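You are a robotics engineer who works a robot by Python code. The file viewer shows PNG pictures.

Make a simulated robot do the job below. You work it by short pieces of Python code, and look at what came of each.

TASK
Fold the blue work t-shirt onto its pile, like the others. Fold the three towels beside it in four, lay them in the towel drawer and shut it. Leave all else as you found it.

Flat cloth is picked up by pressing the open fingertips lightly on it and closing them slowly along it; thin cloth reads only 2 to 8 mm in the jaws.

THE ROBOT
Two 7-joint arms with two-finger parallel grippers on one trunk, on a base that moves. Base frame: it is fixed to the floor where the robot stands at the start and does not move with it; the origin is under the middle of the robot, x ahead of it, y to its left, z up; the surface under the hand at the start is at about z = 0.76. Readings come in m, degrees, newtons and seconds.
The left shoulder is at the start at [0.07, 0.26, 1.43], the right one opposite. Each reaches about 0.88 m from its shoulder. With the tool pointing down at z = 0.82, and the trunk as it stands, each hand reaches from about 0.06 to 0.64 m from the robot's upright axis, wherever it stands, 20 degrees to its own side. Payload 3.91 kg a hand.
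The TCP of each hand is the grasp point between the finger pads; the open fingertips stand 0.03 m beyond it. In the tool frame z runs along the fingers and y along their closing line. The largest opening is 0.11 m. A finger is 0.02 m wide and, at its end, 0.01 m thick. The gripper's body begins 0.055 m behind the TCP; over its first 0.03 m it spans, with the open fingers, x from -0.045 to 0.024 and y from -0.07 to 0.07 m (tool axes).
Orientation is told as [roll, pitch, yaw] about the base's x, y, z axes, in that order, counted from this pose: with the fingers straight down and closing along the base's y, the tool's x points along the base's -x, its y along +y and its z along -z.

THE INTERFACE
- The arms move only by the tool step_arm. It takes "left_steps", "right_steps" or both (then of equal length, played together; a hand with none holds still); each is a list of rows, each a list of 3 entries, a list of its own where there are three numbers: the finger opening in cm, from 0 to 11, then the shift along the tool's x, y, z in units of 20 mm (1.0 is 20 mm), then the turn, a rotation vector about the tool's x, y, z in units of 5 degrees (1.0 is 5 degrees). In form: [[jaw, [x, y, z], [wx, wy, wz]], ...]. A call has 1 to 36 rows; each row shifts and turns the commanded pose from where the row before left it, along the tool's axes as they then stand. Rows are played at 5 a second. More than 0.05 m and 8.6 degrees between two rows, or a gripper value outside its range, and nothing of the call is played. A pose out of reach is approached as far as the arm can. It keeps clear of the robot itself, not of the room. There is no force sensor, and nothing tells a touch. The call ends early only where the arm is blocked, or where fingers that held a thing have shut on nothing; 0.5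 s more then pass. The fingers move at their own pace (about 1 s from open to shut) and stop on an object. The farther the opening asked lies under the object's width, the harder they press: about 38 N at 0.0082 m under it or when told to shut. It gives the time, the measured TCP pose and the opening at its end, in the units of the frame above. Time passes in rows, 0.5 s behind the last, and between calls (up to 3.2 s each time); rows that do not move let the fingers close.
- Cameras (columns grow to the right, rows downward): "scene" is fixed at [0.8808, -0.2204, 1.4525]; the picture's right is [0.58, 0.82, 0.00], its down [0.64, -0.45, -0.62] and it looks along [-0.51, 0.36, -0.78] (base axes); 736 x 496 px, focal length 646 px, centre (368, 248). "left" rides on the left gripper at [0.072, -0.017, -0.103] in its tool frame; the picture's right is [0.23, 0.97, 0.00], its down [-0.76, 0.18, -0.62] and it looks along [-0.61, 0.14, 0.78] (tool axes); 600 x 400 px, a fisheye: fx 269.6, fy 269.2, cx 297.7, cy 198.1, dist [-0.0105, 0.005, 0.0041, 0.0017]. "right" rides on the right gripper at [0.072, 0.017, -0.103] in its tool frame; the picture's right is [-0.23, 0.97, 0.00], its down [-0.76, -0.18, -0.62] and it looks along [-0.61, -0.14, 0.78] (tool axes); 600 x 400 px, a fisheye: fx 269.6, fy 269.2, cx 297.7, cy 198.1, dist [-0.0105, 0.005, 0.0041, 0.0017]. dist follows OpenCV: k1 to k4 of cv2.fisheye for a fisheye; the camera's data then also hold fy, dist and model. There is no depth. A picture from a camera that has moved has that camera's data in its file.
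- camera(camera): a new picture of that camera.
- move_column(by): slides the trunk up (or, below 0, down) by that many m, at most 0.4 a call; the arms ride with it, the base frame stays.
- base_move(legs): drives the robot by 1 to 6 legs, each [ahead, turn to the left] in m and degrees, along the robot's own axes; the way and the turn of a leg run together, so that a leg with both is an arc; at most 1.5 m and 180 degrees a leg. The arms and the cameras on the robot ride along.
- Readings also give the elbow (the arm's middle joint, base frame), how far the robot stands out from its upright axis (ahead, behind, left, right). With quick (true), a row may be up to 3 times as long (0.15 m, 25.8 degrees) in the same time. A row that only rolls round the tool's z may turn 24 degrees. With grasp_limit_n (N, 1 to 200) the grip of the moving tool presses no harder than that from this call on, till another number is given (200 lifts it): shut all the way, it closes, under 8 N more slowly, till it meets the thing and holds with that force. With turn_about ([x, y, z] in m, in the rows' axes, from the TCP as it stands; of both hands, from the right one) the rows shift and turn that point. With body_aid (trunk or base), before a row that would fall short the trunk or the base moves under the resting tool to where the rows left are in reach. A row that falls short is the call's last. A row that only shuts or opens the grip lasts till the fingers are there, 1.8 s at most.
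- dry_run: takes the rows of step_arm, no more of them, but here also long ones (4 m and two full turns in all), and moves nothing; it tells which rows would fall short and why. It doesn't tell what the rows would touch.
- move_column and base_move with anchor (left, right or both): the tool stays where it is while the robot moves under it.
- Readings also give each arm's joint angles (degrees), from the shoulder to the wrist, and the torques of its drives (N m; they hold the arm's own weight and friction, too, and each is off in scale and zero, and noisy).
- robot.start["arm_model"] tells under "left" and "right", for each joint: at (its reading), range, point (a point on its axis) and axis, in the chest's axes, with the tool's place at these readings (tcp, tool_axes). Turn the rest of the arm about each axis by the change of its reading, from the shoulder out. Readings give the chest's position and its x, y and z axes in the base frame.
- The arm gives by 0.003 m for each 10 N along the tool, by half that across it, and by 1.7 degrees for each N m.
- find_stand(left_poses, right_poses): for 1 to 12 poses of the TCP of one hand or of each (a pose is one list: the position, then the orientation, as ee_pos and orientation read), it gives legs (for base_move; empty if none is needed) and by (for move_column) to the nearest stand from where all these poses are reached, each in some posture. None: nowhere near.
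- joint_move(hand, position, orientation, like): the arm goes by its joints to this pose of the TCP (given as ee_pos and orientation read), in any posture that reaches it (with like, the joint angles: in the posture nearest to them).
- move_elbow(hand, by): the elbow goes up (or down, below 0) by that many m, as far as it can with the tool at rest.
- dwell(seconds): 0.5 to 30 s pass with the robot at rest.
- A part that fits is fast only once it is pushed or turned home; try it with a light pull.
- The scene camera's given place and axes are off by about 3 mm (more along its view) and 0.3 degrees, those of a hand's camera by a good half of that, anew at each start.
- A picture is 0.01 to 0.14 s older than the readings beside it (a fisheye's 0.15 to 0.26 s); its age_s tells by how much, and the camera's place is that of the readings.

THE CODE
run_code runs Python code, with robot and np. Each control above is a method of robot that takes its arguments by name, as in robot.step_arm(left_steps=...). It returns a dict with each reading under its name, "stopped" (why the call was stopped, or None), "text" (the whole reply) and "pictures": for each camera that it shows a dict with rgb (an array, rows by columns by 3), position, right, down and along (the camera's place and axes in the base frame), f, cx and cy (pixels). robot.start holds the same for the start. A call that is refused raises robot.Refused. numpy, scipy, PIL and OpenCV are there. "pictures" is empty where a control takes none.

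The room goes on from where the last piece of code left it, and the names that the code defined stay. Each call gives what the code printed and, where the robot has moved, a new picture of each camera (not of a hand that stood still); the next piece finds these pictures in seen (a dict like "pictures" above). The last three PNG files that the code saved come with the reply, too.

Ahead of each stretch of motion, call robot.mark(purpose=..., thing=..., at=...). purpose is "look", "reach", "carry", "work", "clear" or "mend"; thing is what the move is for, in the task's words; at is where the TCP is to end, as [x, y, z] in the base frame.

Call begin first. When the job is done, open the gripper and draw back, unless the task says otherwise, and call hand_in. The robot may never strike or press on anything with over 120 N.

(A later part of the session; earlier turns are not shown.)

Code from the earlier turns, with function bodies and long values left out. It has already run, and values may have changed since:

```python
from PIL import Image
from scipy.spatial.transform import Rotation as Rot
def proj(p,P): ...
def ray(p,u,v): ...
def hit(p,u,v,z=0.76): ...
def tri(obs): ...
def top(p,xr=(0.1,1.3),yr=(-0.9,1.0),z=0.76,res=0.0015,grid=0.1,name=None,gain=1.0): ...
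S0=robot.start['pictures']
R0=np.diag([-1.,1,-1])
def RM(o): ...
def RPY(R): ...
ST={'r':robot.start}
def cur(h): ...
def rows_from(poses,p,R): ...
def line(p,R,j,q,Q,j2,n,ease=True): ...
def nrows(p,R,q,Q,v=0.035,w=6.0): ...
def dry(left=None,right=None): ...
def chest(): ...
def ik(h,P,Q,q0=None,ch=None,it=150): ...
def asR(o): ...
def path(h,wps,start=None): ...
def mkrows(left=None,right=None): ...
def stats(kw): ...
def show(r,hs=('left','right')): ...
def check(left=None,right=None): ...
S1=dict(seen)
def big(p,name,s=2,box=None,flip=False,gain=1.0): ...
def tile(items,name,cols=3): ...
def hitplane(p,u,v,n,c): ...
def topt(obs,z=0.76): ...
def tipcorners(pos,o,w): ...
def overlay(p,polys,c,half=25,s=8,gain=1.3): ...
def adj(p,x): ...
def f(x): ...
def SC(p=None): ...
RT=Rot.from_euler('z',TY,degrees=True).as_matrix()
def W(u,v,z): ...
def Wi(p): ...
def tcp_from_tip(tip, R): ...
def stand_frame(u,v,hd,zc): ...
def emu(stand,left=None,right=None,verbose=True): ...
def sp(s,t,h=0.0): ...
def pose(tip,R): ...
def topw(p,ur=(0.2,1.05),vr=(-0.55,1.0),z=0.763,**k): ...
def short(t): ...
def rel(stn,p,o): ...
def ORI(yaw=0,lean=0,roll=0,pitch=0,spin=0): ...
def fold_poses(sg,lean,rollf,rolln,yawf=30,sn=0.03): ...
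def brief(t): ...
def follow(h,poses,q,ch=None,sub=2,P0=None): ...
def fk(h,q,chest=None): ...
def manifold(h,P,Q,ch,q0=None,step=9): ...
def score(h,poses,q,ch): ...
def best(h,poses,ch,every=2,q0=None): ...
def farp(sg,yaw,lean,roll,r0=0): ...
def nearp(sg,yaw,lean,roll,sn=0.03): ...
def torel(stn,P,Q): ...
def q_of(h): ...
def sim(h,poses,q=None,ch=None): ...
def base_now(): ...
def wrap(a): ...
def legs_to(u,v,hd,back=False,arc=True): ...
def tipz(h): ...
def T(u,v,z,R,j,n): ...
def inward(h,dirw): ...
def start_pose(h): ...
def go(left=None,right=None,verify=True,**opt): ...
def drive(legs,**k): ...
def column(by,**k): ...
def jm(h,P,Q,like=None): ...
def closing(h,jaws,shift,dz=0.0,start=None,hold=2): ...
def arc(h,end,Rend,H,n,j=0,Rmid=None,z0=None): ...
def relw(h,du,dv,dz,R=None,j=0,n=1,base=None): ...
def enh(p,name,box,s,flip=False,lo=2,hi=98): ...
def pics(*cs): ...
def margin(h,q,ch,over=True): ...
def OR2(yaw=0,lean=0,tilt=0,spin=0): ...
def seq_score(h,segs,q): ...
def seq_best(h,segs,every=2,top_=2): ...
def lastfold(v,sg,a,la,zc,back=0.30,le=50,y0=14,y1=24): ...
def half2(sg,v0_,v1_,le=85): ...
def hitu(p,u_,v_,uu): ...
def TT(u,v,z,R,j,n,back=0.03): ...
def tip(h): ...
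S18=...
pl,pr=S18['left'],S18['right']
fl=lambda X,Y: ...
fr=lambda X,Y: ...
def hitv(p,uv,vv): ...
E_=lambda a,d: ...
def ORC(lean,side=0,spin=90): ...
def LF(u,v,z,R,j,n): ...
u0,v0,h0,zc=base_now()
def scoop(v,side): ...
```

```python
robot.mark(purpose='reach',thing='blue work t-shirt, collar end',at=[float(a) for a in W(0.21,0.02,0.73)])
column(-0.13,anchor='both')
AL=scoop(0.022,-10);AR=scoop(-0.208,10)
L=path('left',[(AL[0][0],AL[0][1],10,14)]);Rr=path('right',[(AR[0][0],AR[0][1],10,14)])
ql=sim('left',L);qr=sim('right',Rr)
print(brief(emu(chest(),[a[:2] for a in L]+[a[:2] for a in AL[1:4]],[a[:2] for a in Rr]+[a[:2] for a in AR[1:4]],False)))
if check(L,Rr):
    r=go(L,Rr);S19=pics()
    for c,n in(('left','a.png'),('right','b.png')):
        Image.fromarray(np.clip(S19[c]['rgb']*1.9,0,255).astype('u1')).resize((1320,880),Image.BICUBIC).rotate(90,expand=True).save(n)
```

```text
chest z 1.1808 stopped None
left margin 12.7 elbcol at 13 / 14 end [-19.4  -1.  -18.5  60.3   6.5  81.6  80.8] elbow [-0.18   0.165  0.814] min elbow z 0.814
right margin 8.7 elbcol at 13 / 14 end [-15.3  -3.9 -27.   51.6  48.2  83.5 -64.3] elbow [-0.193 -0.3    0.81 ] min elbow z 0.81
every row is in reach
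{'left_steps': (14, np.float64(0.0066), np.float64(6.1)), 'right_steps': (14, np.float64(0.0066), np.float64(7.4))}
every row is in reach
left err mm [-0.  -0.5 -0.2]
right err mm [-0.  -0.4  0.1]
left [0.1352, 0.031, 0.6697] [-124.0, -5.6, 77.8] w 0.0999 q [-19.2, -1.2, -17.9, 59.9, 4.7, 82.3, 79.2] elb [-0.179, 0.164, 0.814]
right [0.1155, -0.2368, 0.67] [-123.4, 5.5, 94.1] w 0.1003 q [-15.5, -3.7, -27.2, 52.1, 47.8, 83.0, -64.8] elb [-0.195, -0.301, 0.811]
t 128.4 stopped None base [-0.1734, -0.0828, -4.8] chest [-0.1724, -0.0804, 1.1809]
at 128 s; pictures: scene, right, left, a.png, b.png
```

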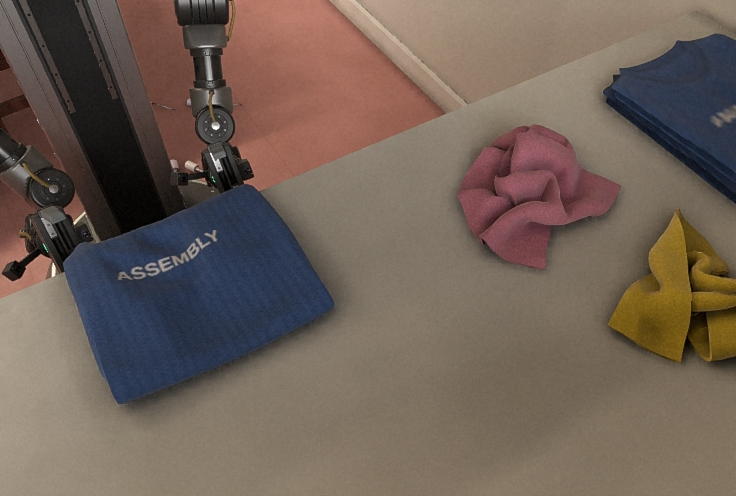

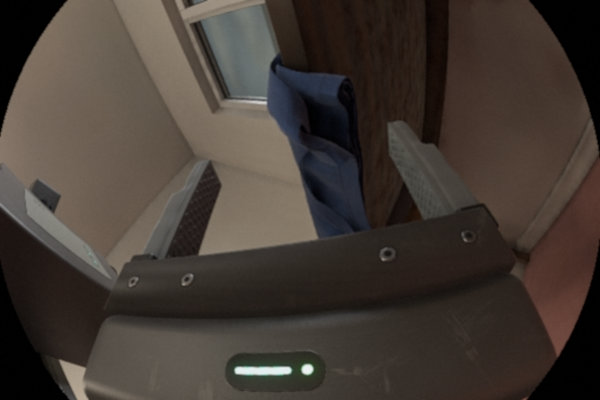

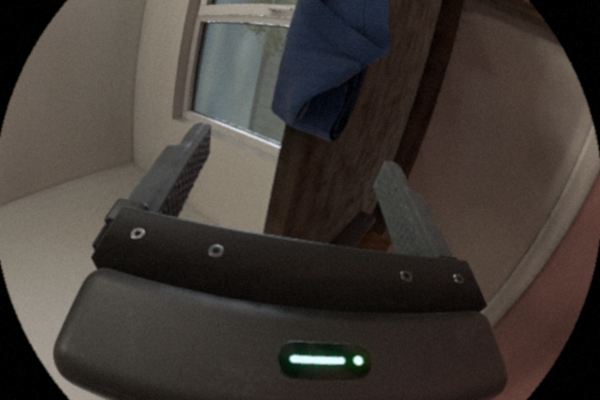

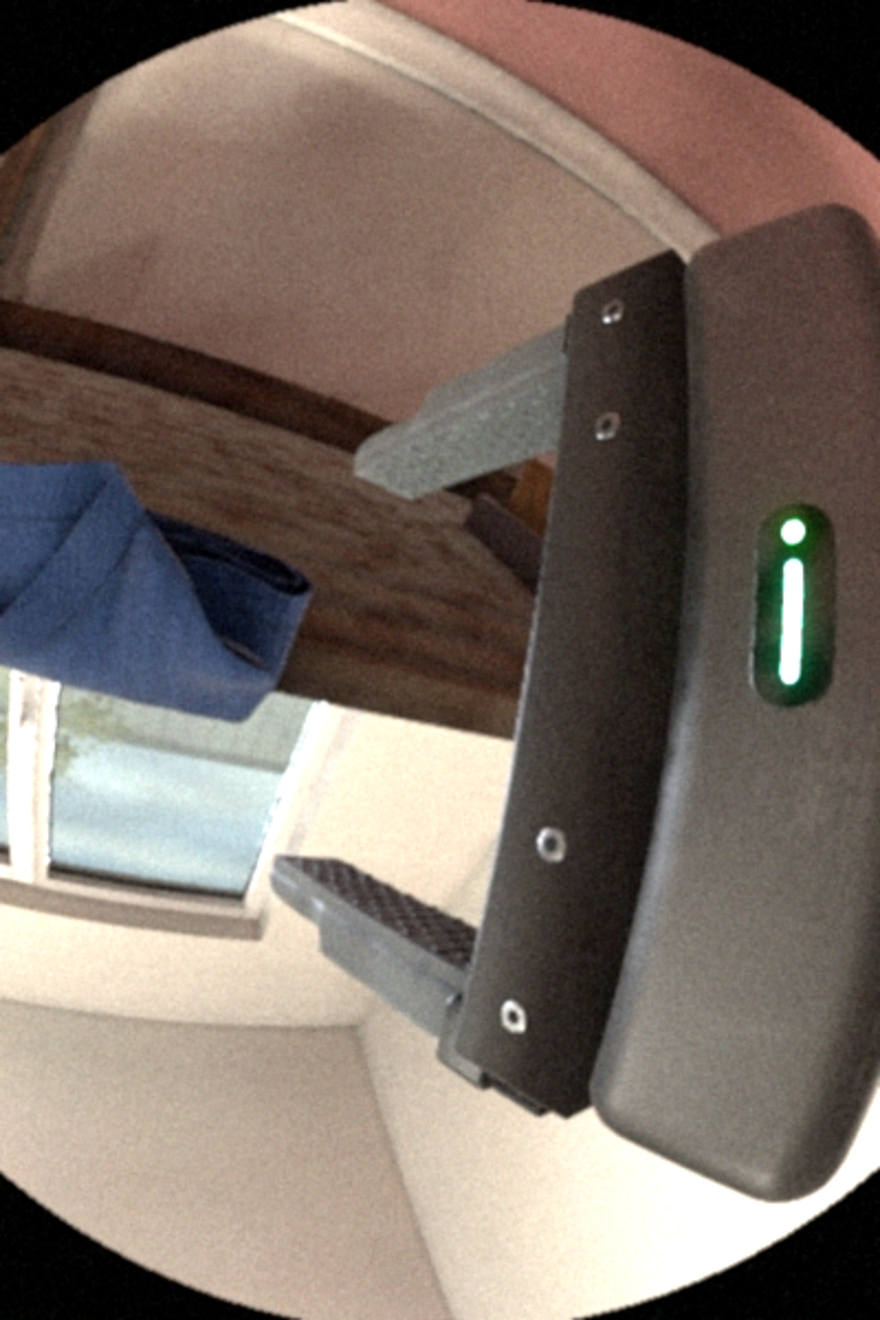

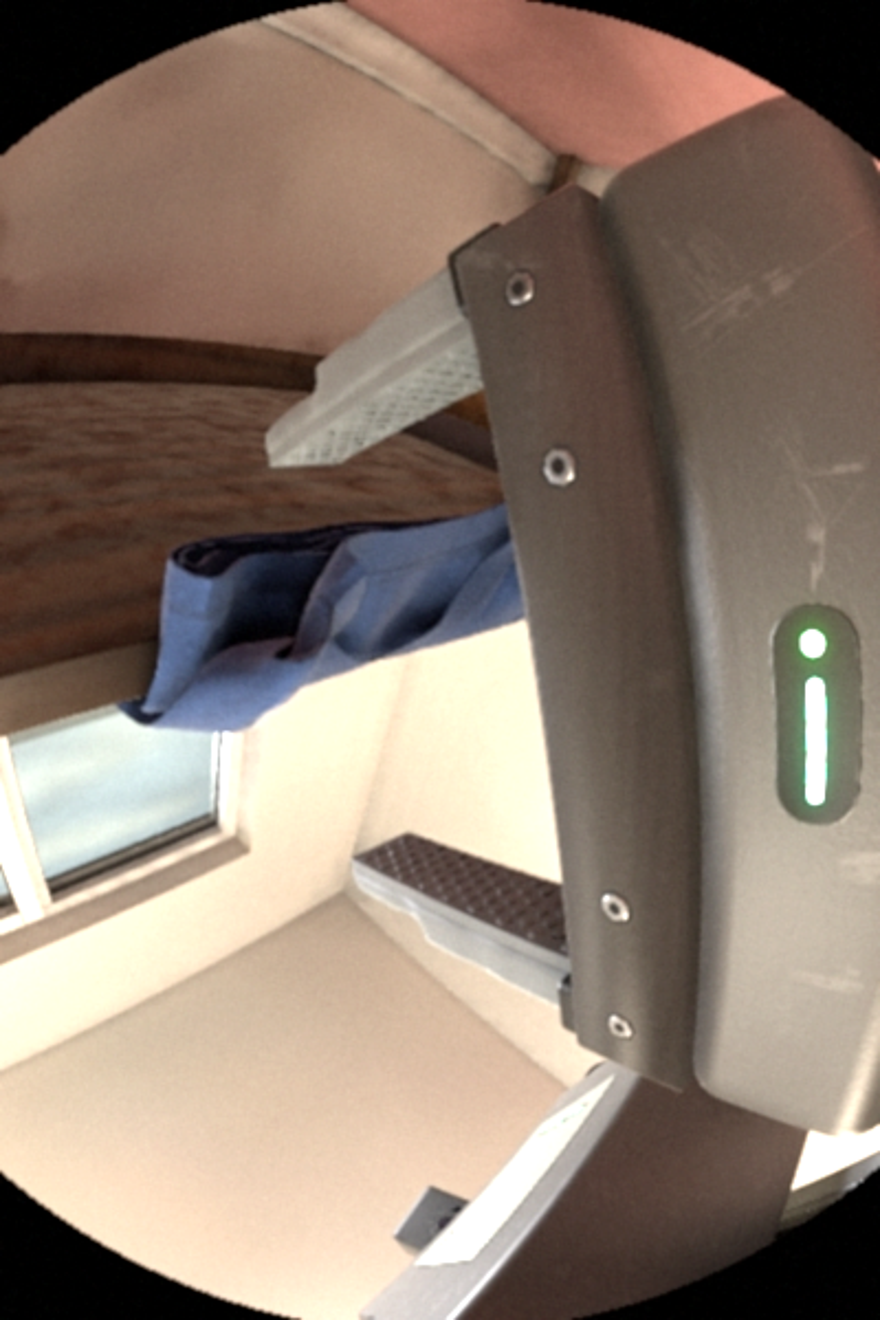

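```python
for nm,o in(('left hem',[(S18['left'],346.9,41.6),(S19['left'],334,140)]),('right hem',[(S18['right'],249,36.3),(S19['right'],345,76)]),('right shoulder',[(S18['left'],99,27),(S18['right'],292,55),(S19['right'],301,130)])):
    X,res=tri(o);print(nm,Wi(X),np.round(res,4))
for vv in(-0.18,-0.19):print('right tip',hitv(S19['right'],(355,158),vv))
for vv in(-0.03,-0.045):print('left tip',hitv(S19['left'],(389,50),vv))
for uv in((318,95),(356,95),(352,83)):print('hem edge R',hitv(S19['right'],uv,-0.21))
for uv in((345,122),(357,100)):print('hem edge L',hitv(S19['left'],uv,0.025))
```

```text
left hem [0.2406 0.0428 0.699 ] [0.0001 0.0001]
right hem [ 0.2503 -0.2254  0.6961] [0.001 0.001]
right shoulder [ 0.1957 -0.2084  0.7136] [0.0027 0.0017 0.0029]
right tip [ 0.2061 -0.18    0.6751]
right tip [ 0.196 -0.19   0.67 ]
left tip [ 0.1495 -0.03    0.651 ]
left tip [ 0.2528 -0.045   0.6784]
hem edge R [ 0.2423 -0.21    0.7208]
hem edge R [ 0.249  -0.21    0.6885]
hem edge R [ 0.2698 -0.21    0.7005]
hem edge L [0.2431 0.025  0.6949]
hem edge L [0.5141 0.025  0.7803]
at 128 s; pictures: none, as the robot has not moved
```

```python
def sc2(v,side):
    R=ORC(124,side);k=np.tan(np.radians(side))
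    f=lambda u,z,j,n:LF(u,v+k*(u-0.24)*0.6,z,R,j,n)
    return [f(0.279,0.704,11,7),f(0.277,0.711,11,1),f(0.261,0.717,10,2),f(0.246,0.726,8,2),f(0.230,0.743,5,3)]
L=path('left',sc2(0.021,-10));Rr=path('right',sc2(-0.206,10))
def rejaw(P,wps,j0):
    # jaws follow the waypoints evenly
    T_=np.cumsum([0]+[w[3] for w in wps]);J_=np.interp(np.arange(1,T_[-1]+1),T_,[j0]+[w[2] for w in wps])
    return [(p,R,float(j)) for (p,R,_),j in zip(P,J_)]
L=rejaw(L,sc2(0.021,-10),11);Rr=rejaw(Rr,sc2(-0.206,10),11)
if check(L,Rr):
    r=go(L,Rr);S20=pics()
    tile([Image.fromarray(np.clip(S20[c]['rgb'][:280,100:500]*2.0,0,255).astype('u1')).resize((1200,840),Image.BICUBIC).rotate(-90,expand=True) for c in('left','right')],'a.png',2)
```

```text
{'left_steps': (15, np.float64(0.0269), np.float64(0.0)), 'right_steps': (15, np.float64(0.027), np.float64(0.0))}
every row is in reach
left err mm [-0.2  0.2 -0.5]
right err mm [-0.2 -0.2 -0.6]
left [0.1928, 0.0134, 0.7467] [-123.7, -5.6, 77.7] w 0.0498 q [-20.7, 0.6, -21.4, 81.0, 8.1, 62.7, 79.8] elb [-0.188, 0.175, 0.817]
right [0.1753, -0.2259, 0.7466] [-123.3, 5.6, 94.0] w 0.0498 q [-12.3, 7.3, -47.1, 75.3, 53.3, 56.7, -72.9] elb [-0.186, -0.366, 0.807]
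t 131.8 stopped None base [-0.1734, -0.0828, -4.8] chest [-0.1721, -0.0801, 1.1808]
at 132 s; pictures: scene, right, left, a.png
```

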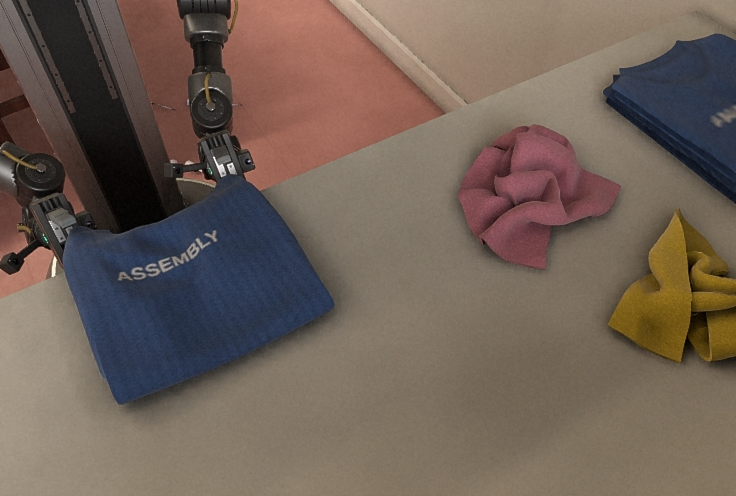

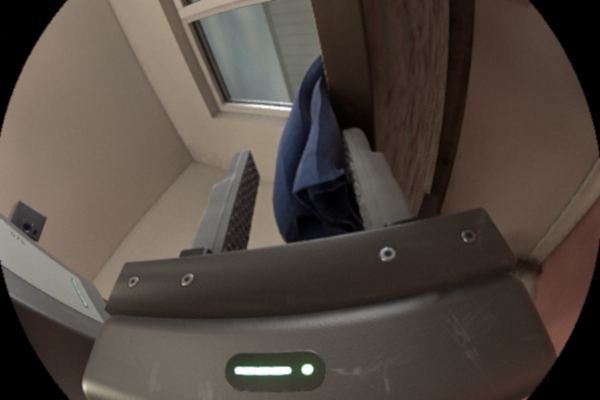

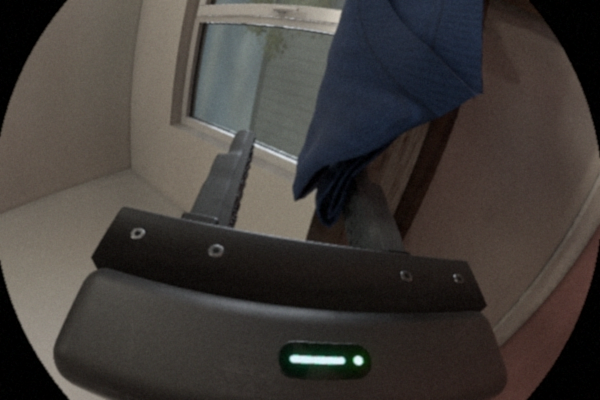

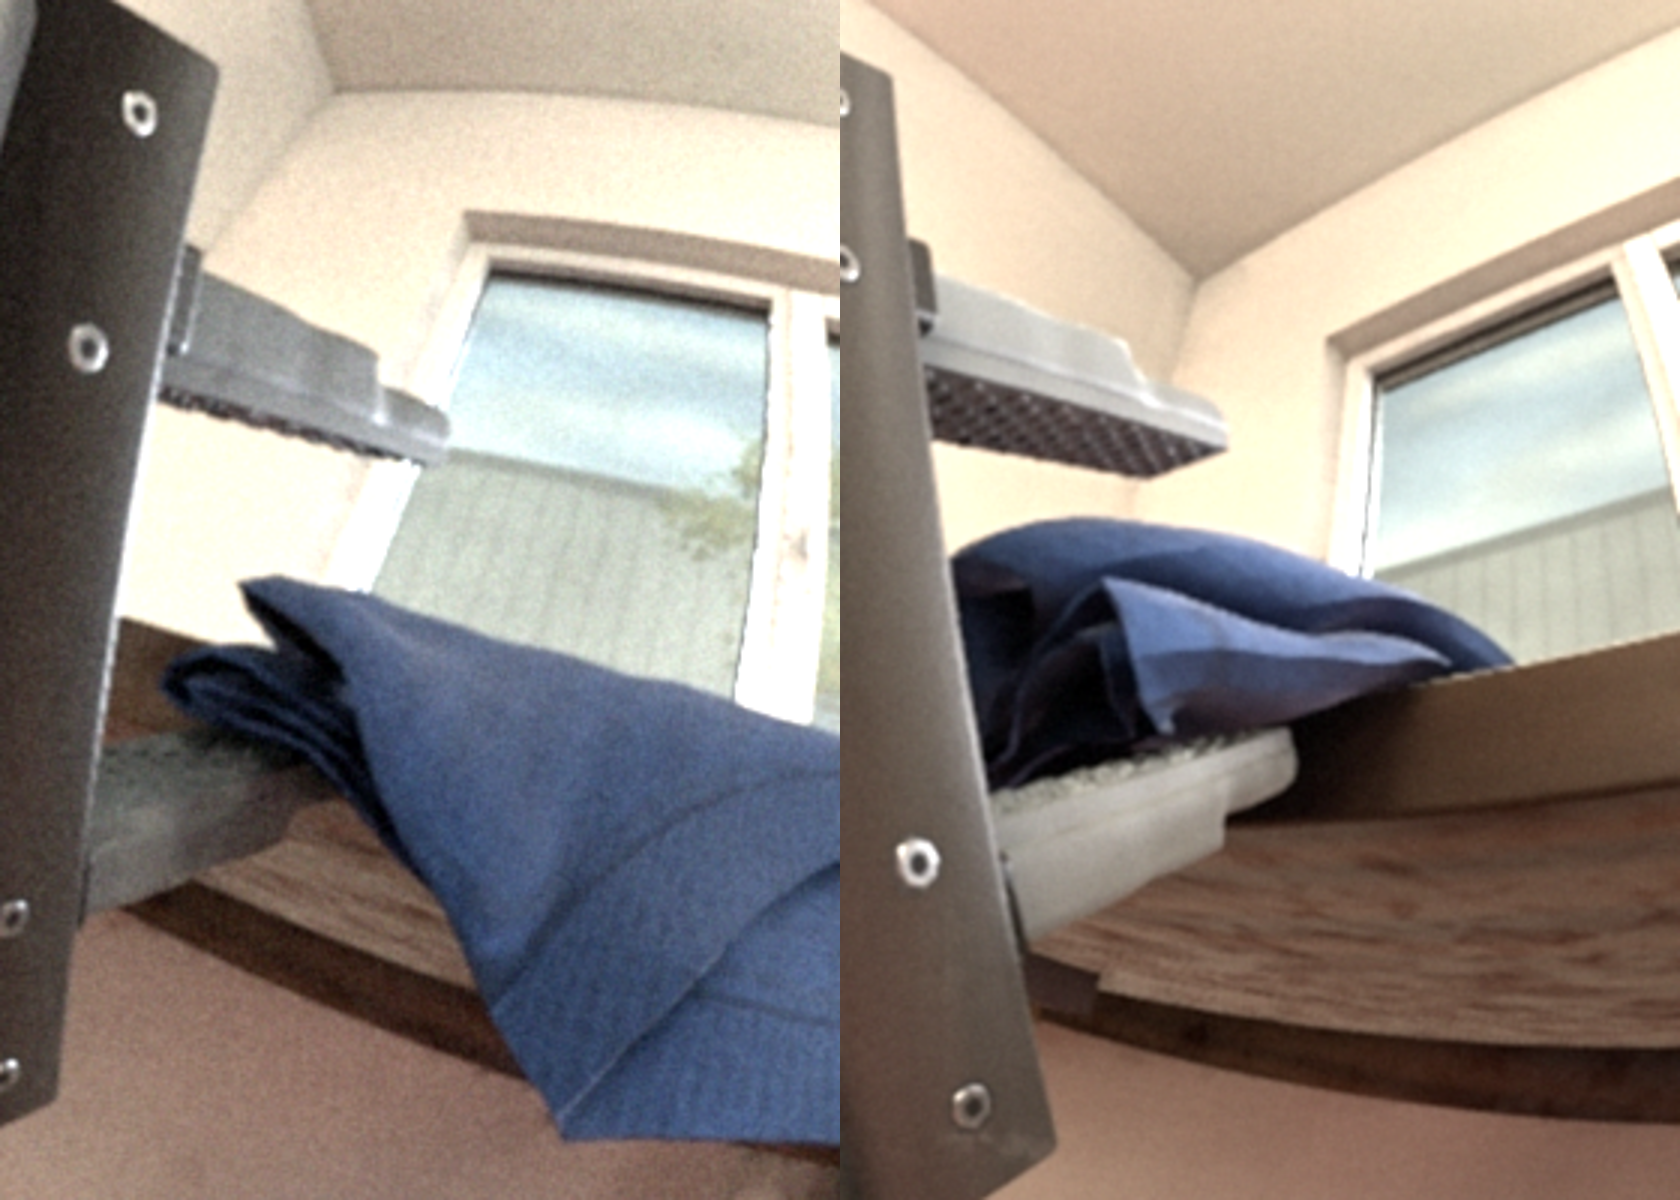

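```python
def cl2(v,side):
    k=np.tan(np.radians(side));out=[]
    for u,z,le,j in((0.231,0.746,122,4.0),(0.233,0.750,119,3.0),(0.234,0.753,116,2.0),(0.235,0.756,114,1.2),(0.235,0.757,113,0)):
        p,R,_,_=LF(u,v+k*(u-0.24)*0.6,z,ORC(le,side),max(j,0.6),1);out.append((p,R,j))
    return out+[out[-1]]*2
robot.mark(purpose='reach',thing='blue work t-shirt, collar end',at=[float(a) for a in cl2(0.021,-10)[-1][0]])
r=go(cl2(0.021,-10),cl2(-0.206,10));print(tip('left'),tip('right'))
S21=pics()
tile([Image.fromarray(np.clip(S21[c]['rgb'][:280,100:500]*2.0,0,255).astype('u1')).resize((1000,700),Image.BICUBIC).rotate(-90,expand=True) for c in('left','right')],'a.png',2)
# the pile, from the earlier pictures, in the table frame
tile([topw(p,(0.28,0.74),(0.56,1.02),z=0.80,res=0.001,grid=0.05,gain=1.9) for p in(SC(S0['scene']),S1['left'],S0['left'])],'b.png',3)
```

```text
left err mm [-0.4  0.3 -0.2]
right err mm [-0.8 -0.1 -0.4]
left [0.2076, 0.0118, 0.748] [-112.9, -3.9, 76.7] w 0.0076 q [-23.8, 0.6, -20.6, 89.8, 7.6, 46.5, 80.7] elb [-0.207, 0.176, 0.823]
right [0.1898, -0.2264, 0.7478] [-112.5, 3.9, 94.9] w 0.008 q [-12.7, 12.2, -51.6, 85.6, 50.1, 39.6, -78.2] elb [-0.192, -0.396, 0.811]
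t 133.6 stopped None base [-0.1734, -0.0828, -4.8] chest [-0.1723, -0.0803, 1.1808]
[0.2333 0.0218 0.7596] [ 0.2331 -0.2067  0.7593]
at 134 s; pictures: scene, right, left, a.png, b.png
```

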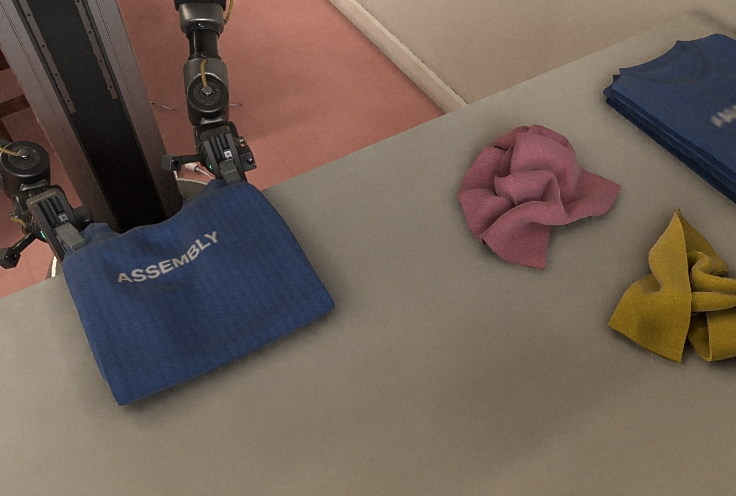

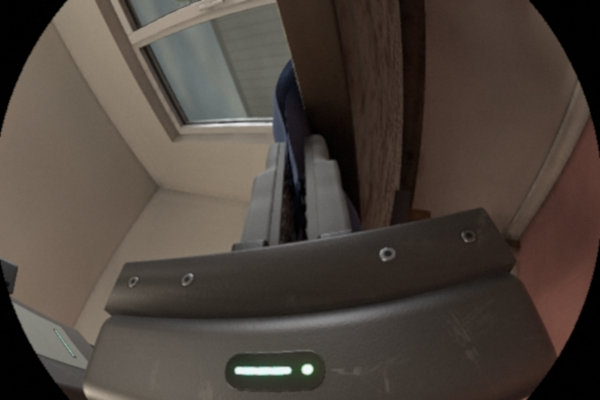

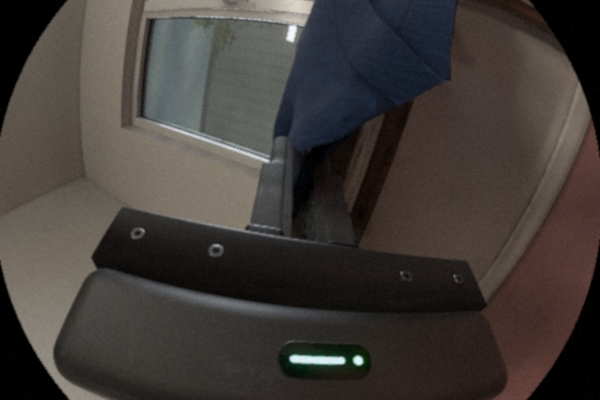

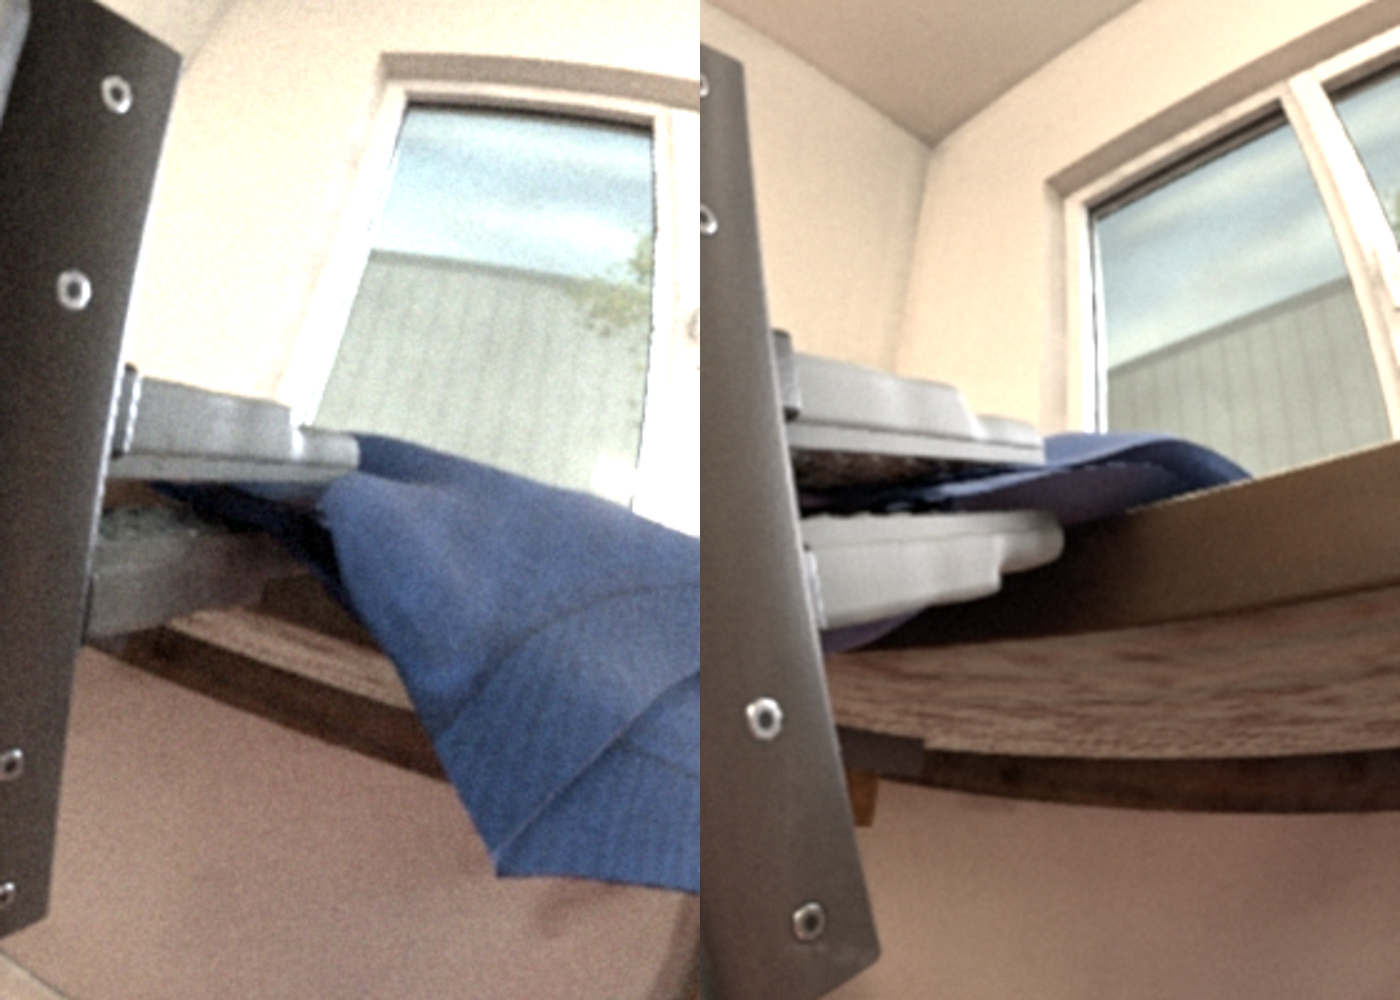

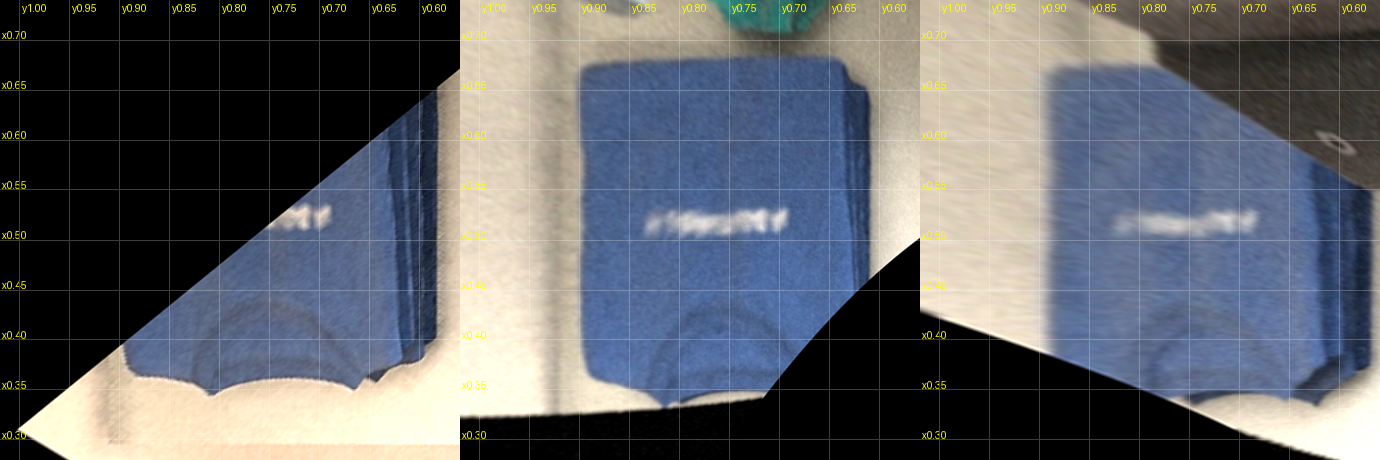

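```python
def wallgap(h,q,ch):
    c,C=ch;p,R,pts,_=fk(h,q);P=np.array([Wi(C@x+c) for x in list(pts[1:])+[p-0.08*R[:,2]]])
    return 0.975-0.065-P[:,1].max()
def lay(v,side):
    return [TT(0.60,v,1.15,ORC(80,side),0,1),TT(0.655,v,1.09,ORC(75,side),0,1),TT(0.53,v,0.96,ORC(70,side),0,1),TT(0.39,v,0.86,ORC(66,side),0,1),TT(0.405,v,0.818,ORC(68,side),0,1)]
L=path('left',[TT(0.255,0.024,0.80,ORC(104,-10),0,3),TT(0.36,0.026,0.90,ORC(88,-8),0,6)])
Rr=path('right',[TT(0.255,-0.207,0.80,ORC(104,11),0,3),TT(0.36,-0.208,0.90,ORC(88,14),0,6)])
ql=sim('left',L);qr=sim('right',Rr);check(L,Rr)
for ub,vb,hd in((-0.08,0.55,12),(-0.08,0.53,18),(-0.05,0.50,24),(-0.08,0.57,8)):
    s=stand_frame(ub,vb,hd,1.42)
    for h,v,side,q in(('left',0.877,3,ql),('right',0.645,18,qr)):
        m,k,i,out=score(h,lay(v,side),q,s);print(ub,vb,hd,h,round(m,1),k,i,out[1][0],out[-1][0],'wall',round(min(wallgap(h,o[0],s) for o in out),3))
```

```text
left margin 7.6 elbcol at 8 / 9 end [-12.4  -6.6 -18.6 125.   10.7 -25.1  75.8] elbow [-0.137  0.124  0.809] min elbow z 0.809
right margin 19.6 j4 at 8 / 9 end [  3.5  19.8 -48.9 124.4  38.7 -28.3 -90.1] elbow [-0.09  -0.455  0.819] min elbow z 0.813
{'left_steps': (9, np.float64(0.0307), np.float64(3.0)), 'right_steps': (9, np.float64(0.0307), np.float64(3.0))}
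every row is in reach
-0.08 0.55 12 left 15.2 j2 1 [ 27.8  -0.8  -9.2  76.8  -1.5 -29.4  93.3] [-5.3  4.7 -8.7 74.6 -1.1 -0.7 92.5] wall 0.038
-0.08 0.55 12 right 10.6 j2 4 [ 28.1  -0.  -38.9  80.5  26.8 -33.8 -75.4] [  0.9  -5.4 -50.2  61.1  40.8  -1.  -68.6] wall 0.299
-0.08 0.53 18 left 12.0 j2 1 [ 32.7  -4.  -11.5  68.1  -4.1 -25.6  93. ] [ -0.2   4.3 -11.3  69.6  -4.8  -0.3  91.4] wall 0.038
-0.08 0.53 18 right 10.4 j2 4 [ 26.    2.8 -36.6  84.3  31.2 -35.4 -77.5] [  0.   -5.6 -47.7  61.6  44.4  -1.2 -68.1] wall 0.299
-0.05 0.5 24 left 11.4 j2 1 [ 33.4  -4.6 -14.1  66.9  -8.1 -24.8  94.8] [  1.5   5.9 -13.3  68.2  -9.2   0.4  91.6] wall 0.038
-0.05 0.5 24 right 7.7 j2 4 [ 21.2   2.7 -35.2  91.2  40.3 -36.5 -85.4] [ -3.   -8.3 -45.7  61.7  49.7   0.9 -69.1] wall 0.299
-0.08 0.57 8 left 16.3 j2 1 [ 24.6   0.3  -7.6  82.    1.1 -31.5  92.4] [-8.5  4.  -7.6 77.6  2.  -0.7 92.7] wall 0.038
-0.08 0.57 8 right 11.7 j2 4 [ 29.3  -0.9 -40.5  78.7  23.4 -32.9 -73.2] [  1.4  -4.3 -52.   61.8  38.3  -1.3 -68.6] wall 0.298
at 134 s; pictures: scene
```

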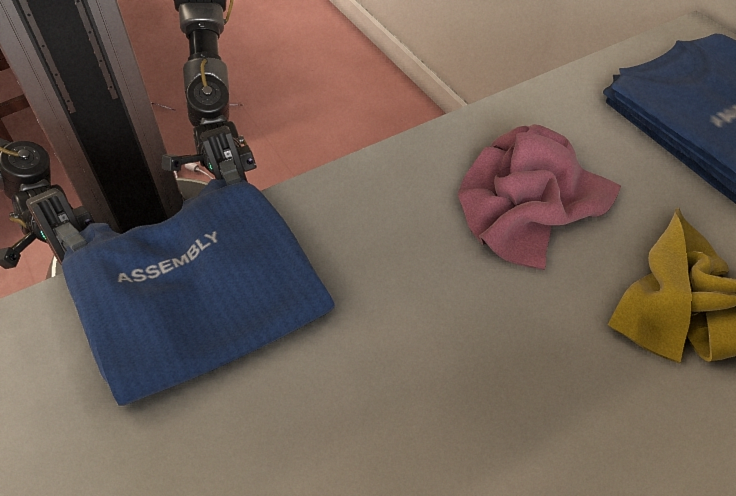

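```python
robot.mark(purpose='carry',thing='blue work t-shirt, to its pile',at=[float(a) for a in W(0.378,0.875,0.83)])
go(L,Rr);column(0.245);show(ST['r']);print(tip('left'),tip('right'))
```

```text
left err mm [-1.2 -0.4  1. ]
right err mm [-0.1 -0.5  0.3]
left [0.3304, 0.0055, 0.902] [-88.4, 0.2, 77.7] w 0.0076 q [-12.7, -6.8, -18.3, 125.1, 10.2, -24.7, 75.7] elb [-0.139, 0.123, 0.809]
right [0.3142, -0.2394, 0.9013] [-88.0, -0.6, 100.0] w 0.008 q [3.8, 20.2, -49.1, 124.5, 38.5, -28.6, -89.6] elb [-0.089, -0.457, 0.82]
t 136.4 stopped None base [-0.1735, -0.0828, -4.8] chest [-0.1728, -0.0805, 1.1805]
chest z 1.4253 stopped None
left [0.3307, 0.0056, 1.1455] [-88.3, 0.2, 77.7] w 0.0076 q [-12.8, -6.8, -18.3, 125.1, 10.2, -24.5, 75.8] elb [-0.139, 0.123, 1.054]
right [0.3154, -0.2396, 1.1448] [-87.9, -0.5, 100.0] w 0.008 q [3.8, 20.3, -49.1, 124.4, 38.5, -28.5, -89.5] elb [-0.089, -0.458, 1.064]
t 140.1 stopped None base [-0.1734, -0.0828, -4.8] chest [-0.1717, -0.0804, 1.4253]
[0.3591 0.0256 1.1446] [ 0.3612 -0.2085  1.1437]
at 140 s; pictures: scene, right, left
```

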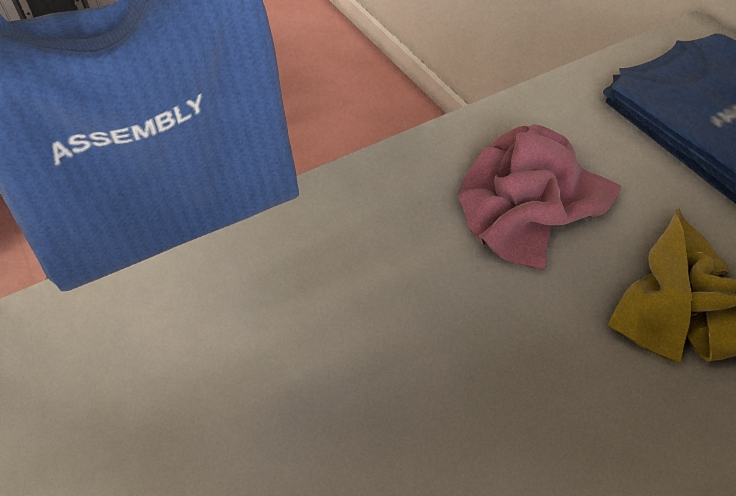

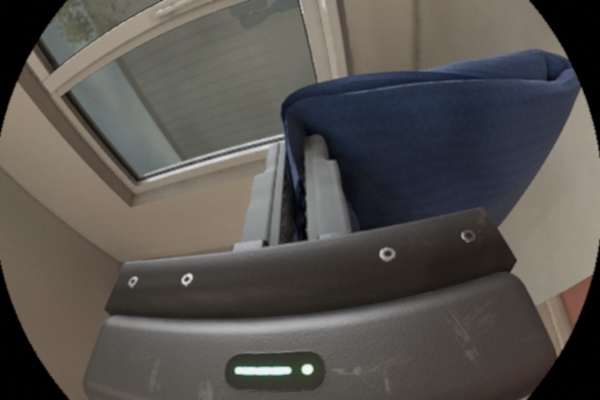

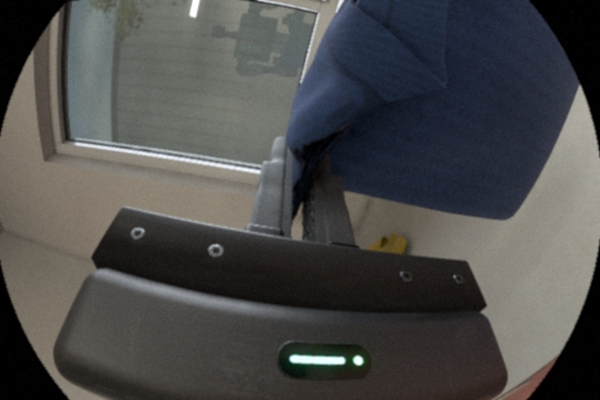

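```python
S22=pics()
for o in([(S22['scene'],299,196),(S22['left'],513,217)],[(S22['scene'],62,291),(S22['right'],567,56)]):
    X,res=tri(o);print(Wi(X),res);zb=X[2]
assert zb>0.85
robot.mark(purpose='carry',thing='blue work t-shirt, to its pile',at=[float(a) for a in W(0.378,0.875,0.83)])
drive(legs_to(-0.075,0.555,10,back=True,arc=False));show(ST['r']);print(tip('left'),tip('right'),ST['r']['stands out'])
```

```text
[0.3998 0.0523 0.878 ] [0.0019554043209005934, 0.001956260881368637]
[ 0.4035 -0.2311  0.8908] [0.0006372472745525935, 0.0006383868072040493]
legs [[0.0, -97.38], [-0.654, 0.0], [0.0, 107.94]] -> base(table frame) [-0.121  0.559 14.348  1.425] stopped None
left [0.3844, 0.7791, 1.1467] [-88.4, 0.3, 92.5] w 0.0076 q [-12.6, -6.7, -18.3, 125.2, 10.1, -24.7, 76.0] elb [-0.1, 0.772, 1.053]
right [0.4319, 0.5379, 1.1455] [-87.9, -0.6, 115.0] w 0.008 q [3.7, 20.2, -49.0, 124.4, 38.4, -28.5, -89.5] elb [0.098, 0.223, 1.064]
t 153.6 stopped None base [-0.0822, 0.5643, 10.0] chest [-0.0794, 0.5663, 1.4253]
[0.3561 0.8087 1.1459] [0.4175 0.5827 1.1444] [0.53, 0.28, 0.32, 0.44]
at 154 s; pictures: scene, right, left
```

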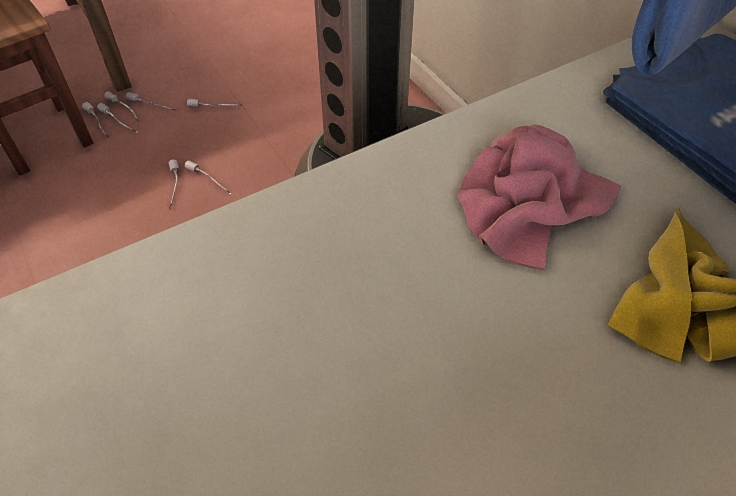

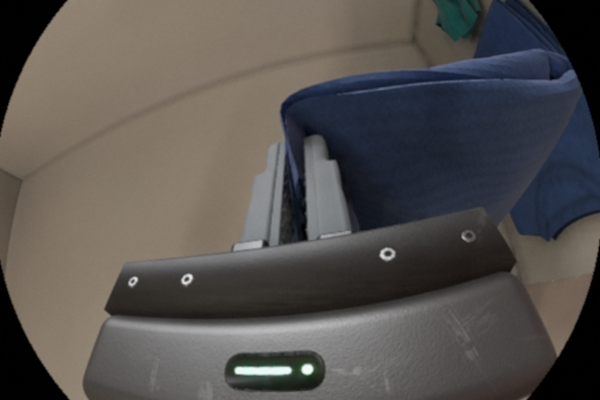

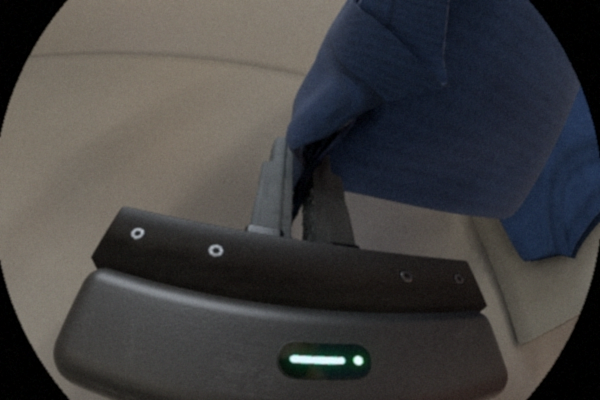

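```python
def lay(v,sideA,side,du):
    return [TT(0.53+du,v+(0.0),1.135,ORC(84,(sideA+side)/2),0,7),TT(0.635+du,v,1.09,ORC(80,side),0,5),TT(0.637+du,v,1.055,ORC(78,side),0,3),TT(0.545+du,v,0.985,ORC(73,side),0,5),TT(0.465+du,v,0.915,ORC(68,side),0,5),TT(0.42+du,v,0.875,ORC(66,side),0,3)]
A=lay(0.877,7,2,-0.003);B=lay(0.643,29,20,0.003)
A[0]=TT(0.51,0.855,1.14,ORC(84,4),0,7);B[0]=TT(0.54,0.623,1.14,ORC(84,24),0,7)
L=path('left',A);Rr=path('right',B)
ql=sim('left',L);qr=sim('right',Rr)
print('gap between hands',np.ptp([np.linalg.norm(a[0]+.03*a[1][:,2]-b[0]-.03*b[1][:,2]) for a,b in zip(L,Rr)]),'wall',min(wallgap('left',o[0],chest()) for o in follow('left',L,q_of('left'))))
if check(L,Rr):
    robot.mark(purpose='carry',thing='blue work t-shirt, onto its pile',at=[float(a) for a in W(0.378,0.875,0.83)])
    r=go(L,Rr);S23=pics()
    tile([Image.fromarray(np.clip(S23[c]['rgb'][:300,130:600]*2.2,0,255).astype('u1')).resize((1175,750),Image.BICUBIC).rotate(-90,expand=True) for c in('left','right')],'a.png',2)
    big(S23['scene'],'b.png',5,box=(540,0,736,230),gain=1.9)
```

```text
left margin 9.9 j2 at 0 / 28 end [  1.2   2.2  -9.9  79.4  -3.1 -14.1  91.1] elbow [-0.02   0.851  1.048] min elbow z 1.048
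right margin 18.8 j2 at 27 / 28 end [  4.8   2.8 -49.5  76.3  37.  -16.1 -68.3] elbow [0.085 0.336 1.049] min elbow z 1.049
gap between hands 0.0004418967996002998 wall 0.03626437532575566
{'left_steps': (28, np.float64(0.0335), np.float64(1.0)), 'right_steps': (28, np.float64(0.0278), np.float64(1.1))}
every row is in reach
left err mm [ 0.2 -0.3  0.6]
right err mm [-0.2 -0.2 -0.6]
left [0.4529, 0.8448, 0.8878] [-65.9, -0.8, 87.5] w 0.0076 q [1.1, 2.1, -9.5, 79.7, -3.5, -14.4, 90.8] elb [-0.02, 0.849, 1.048]
right [0.4423, 0.6017, 0.8859] [-67.6, -8.0, 104.1] w 0.008 q [4.3, 2.4, -48.5, 76.1, 36.5, -15.2, -68.9] elb [0.082, 0.338, 1.049]
t 160.5 stopped None base [-0.0821, 0.5643, 10.0] chest [-0.0796, 0.5663, 1.4253]
at 161 s; pictures: scene, right, left, a.png, b.png
```

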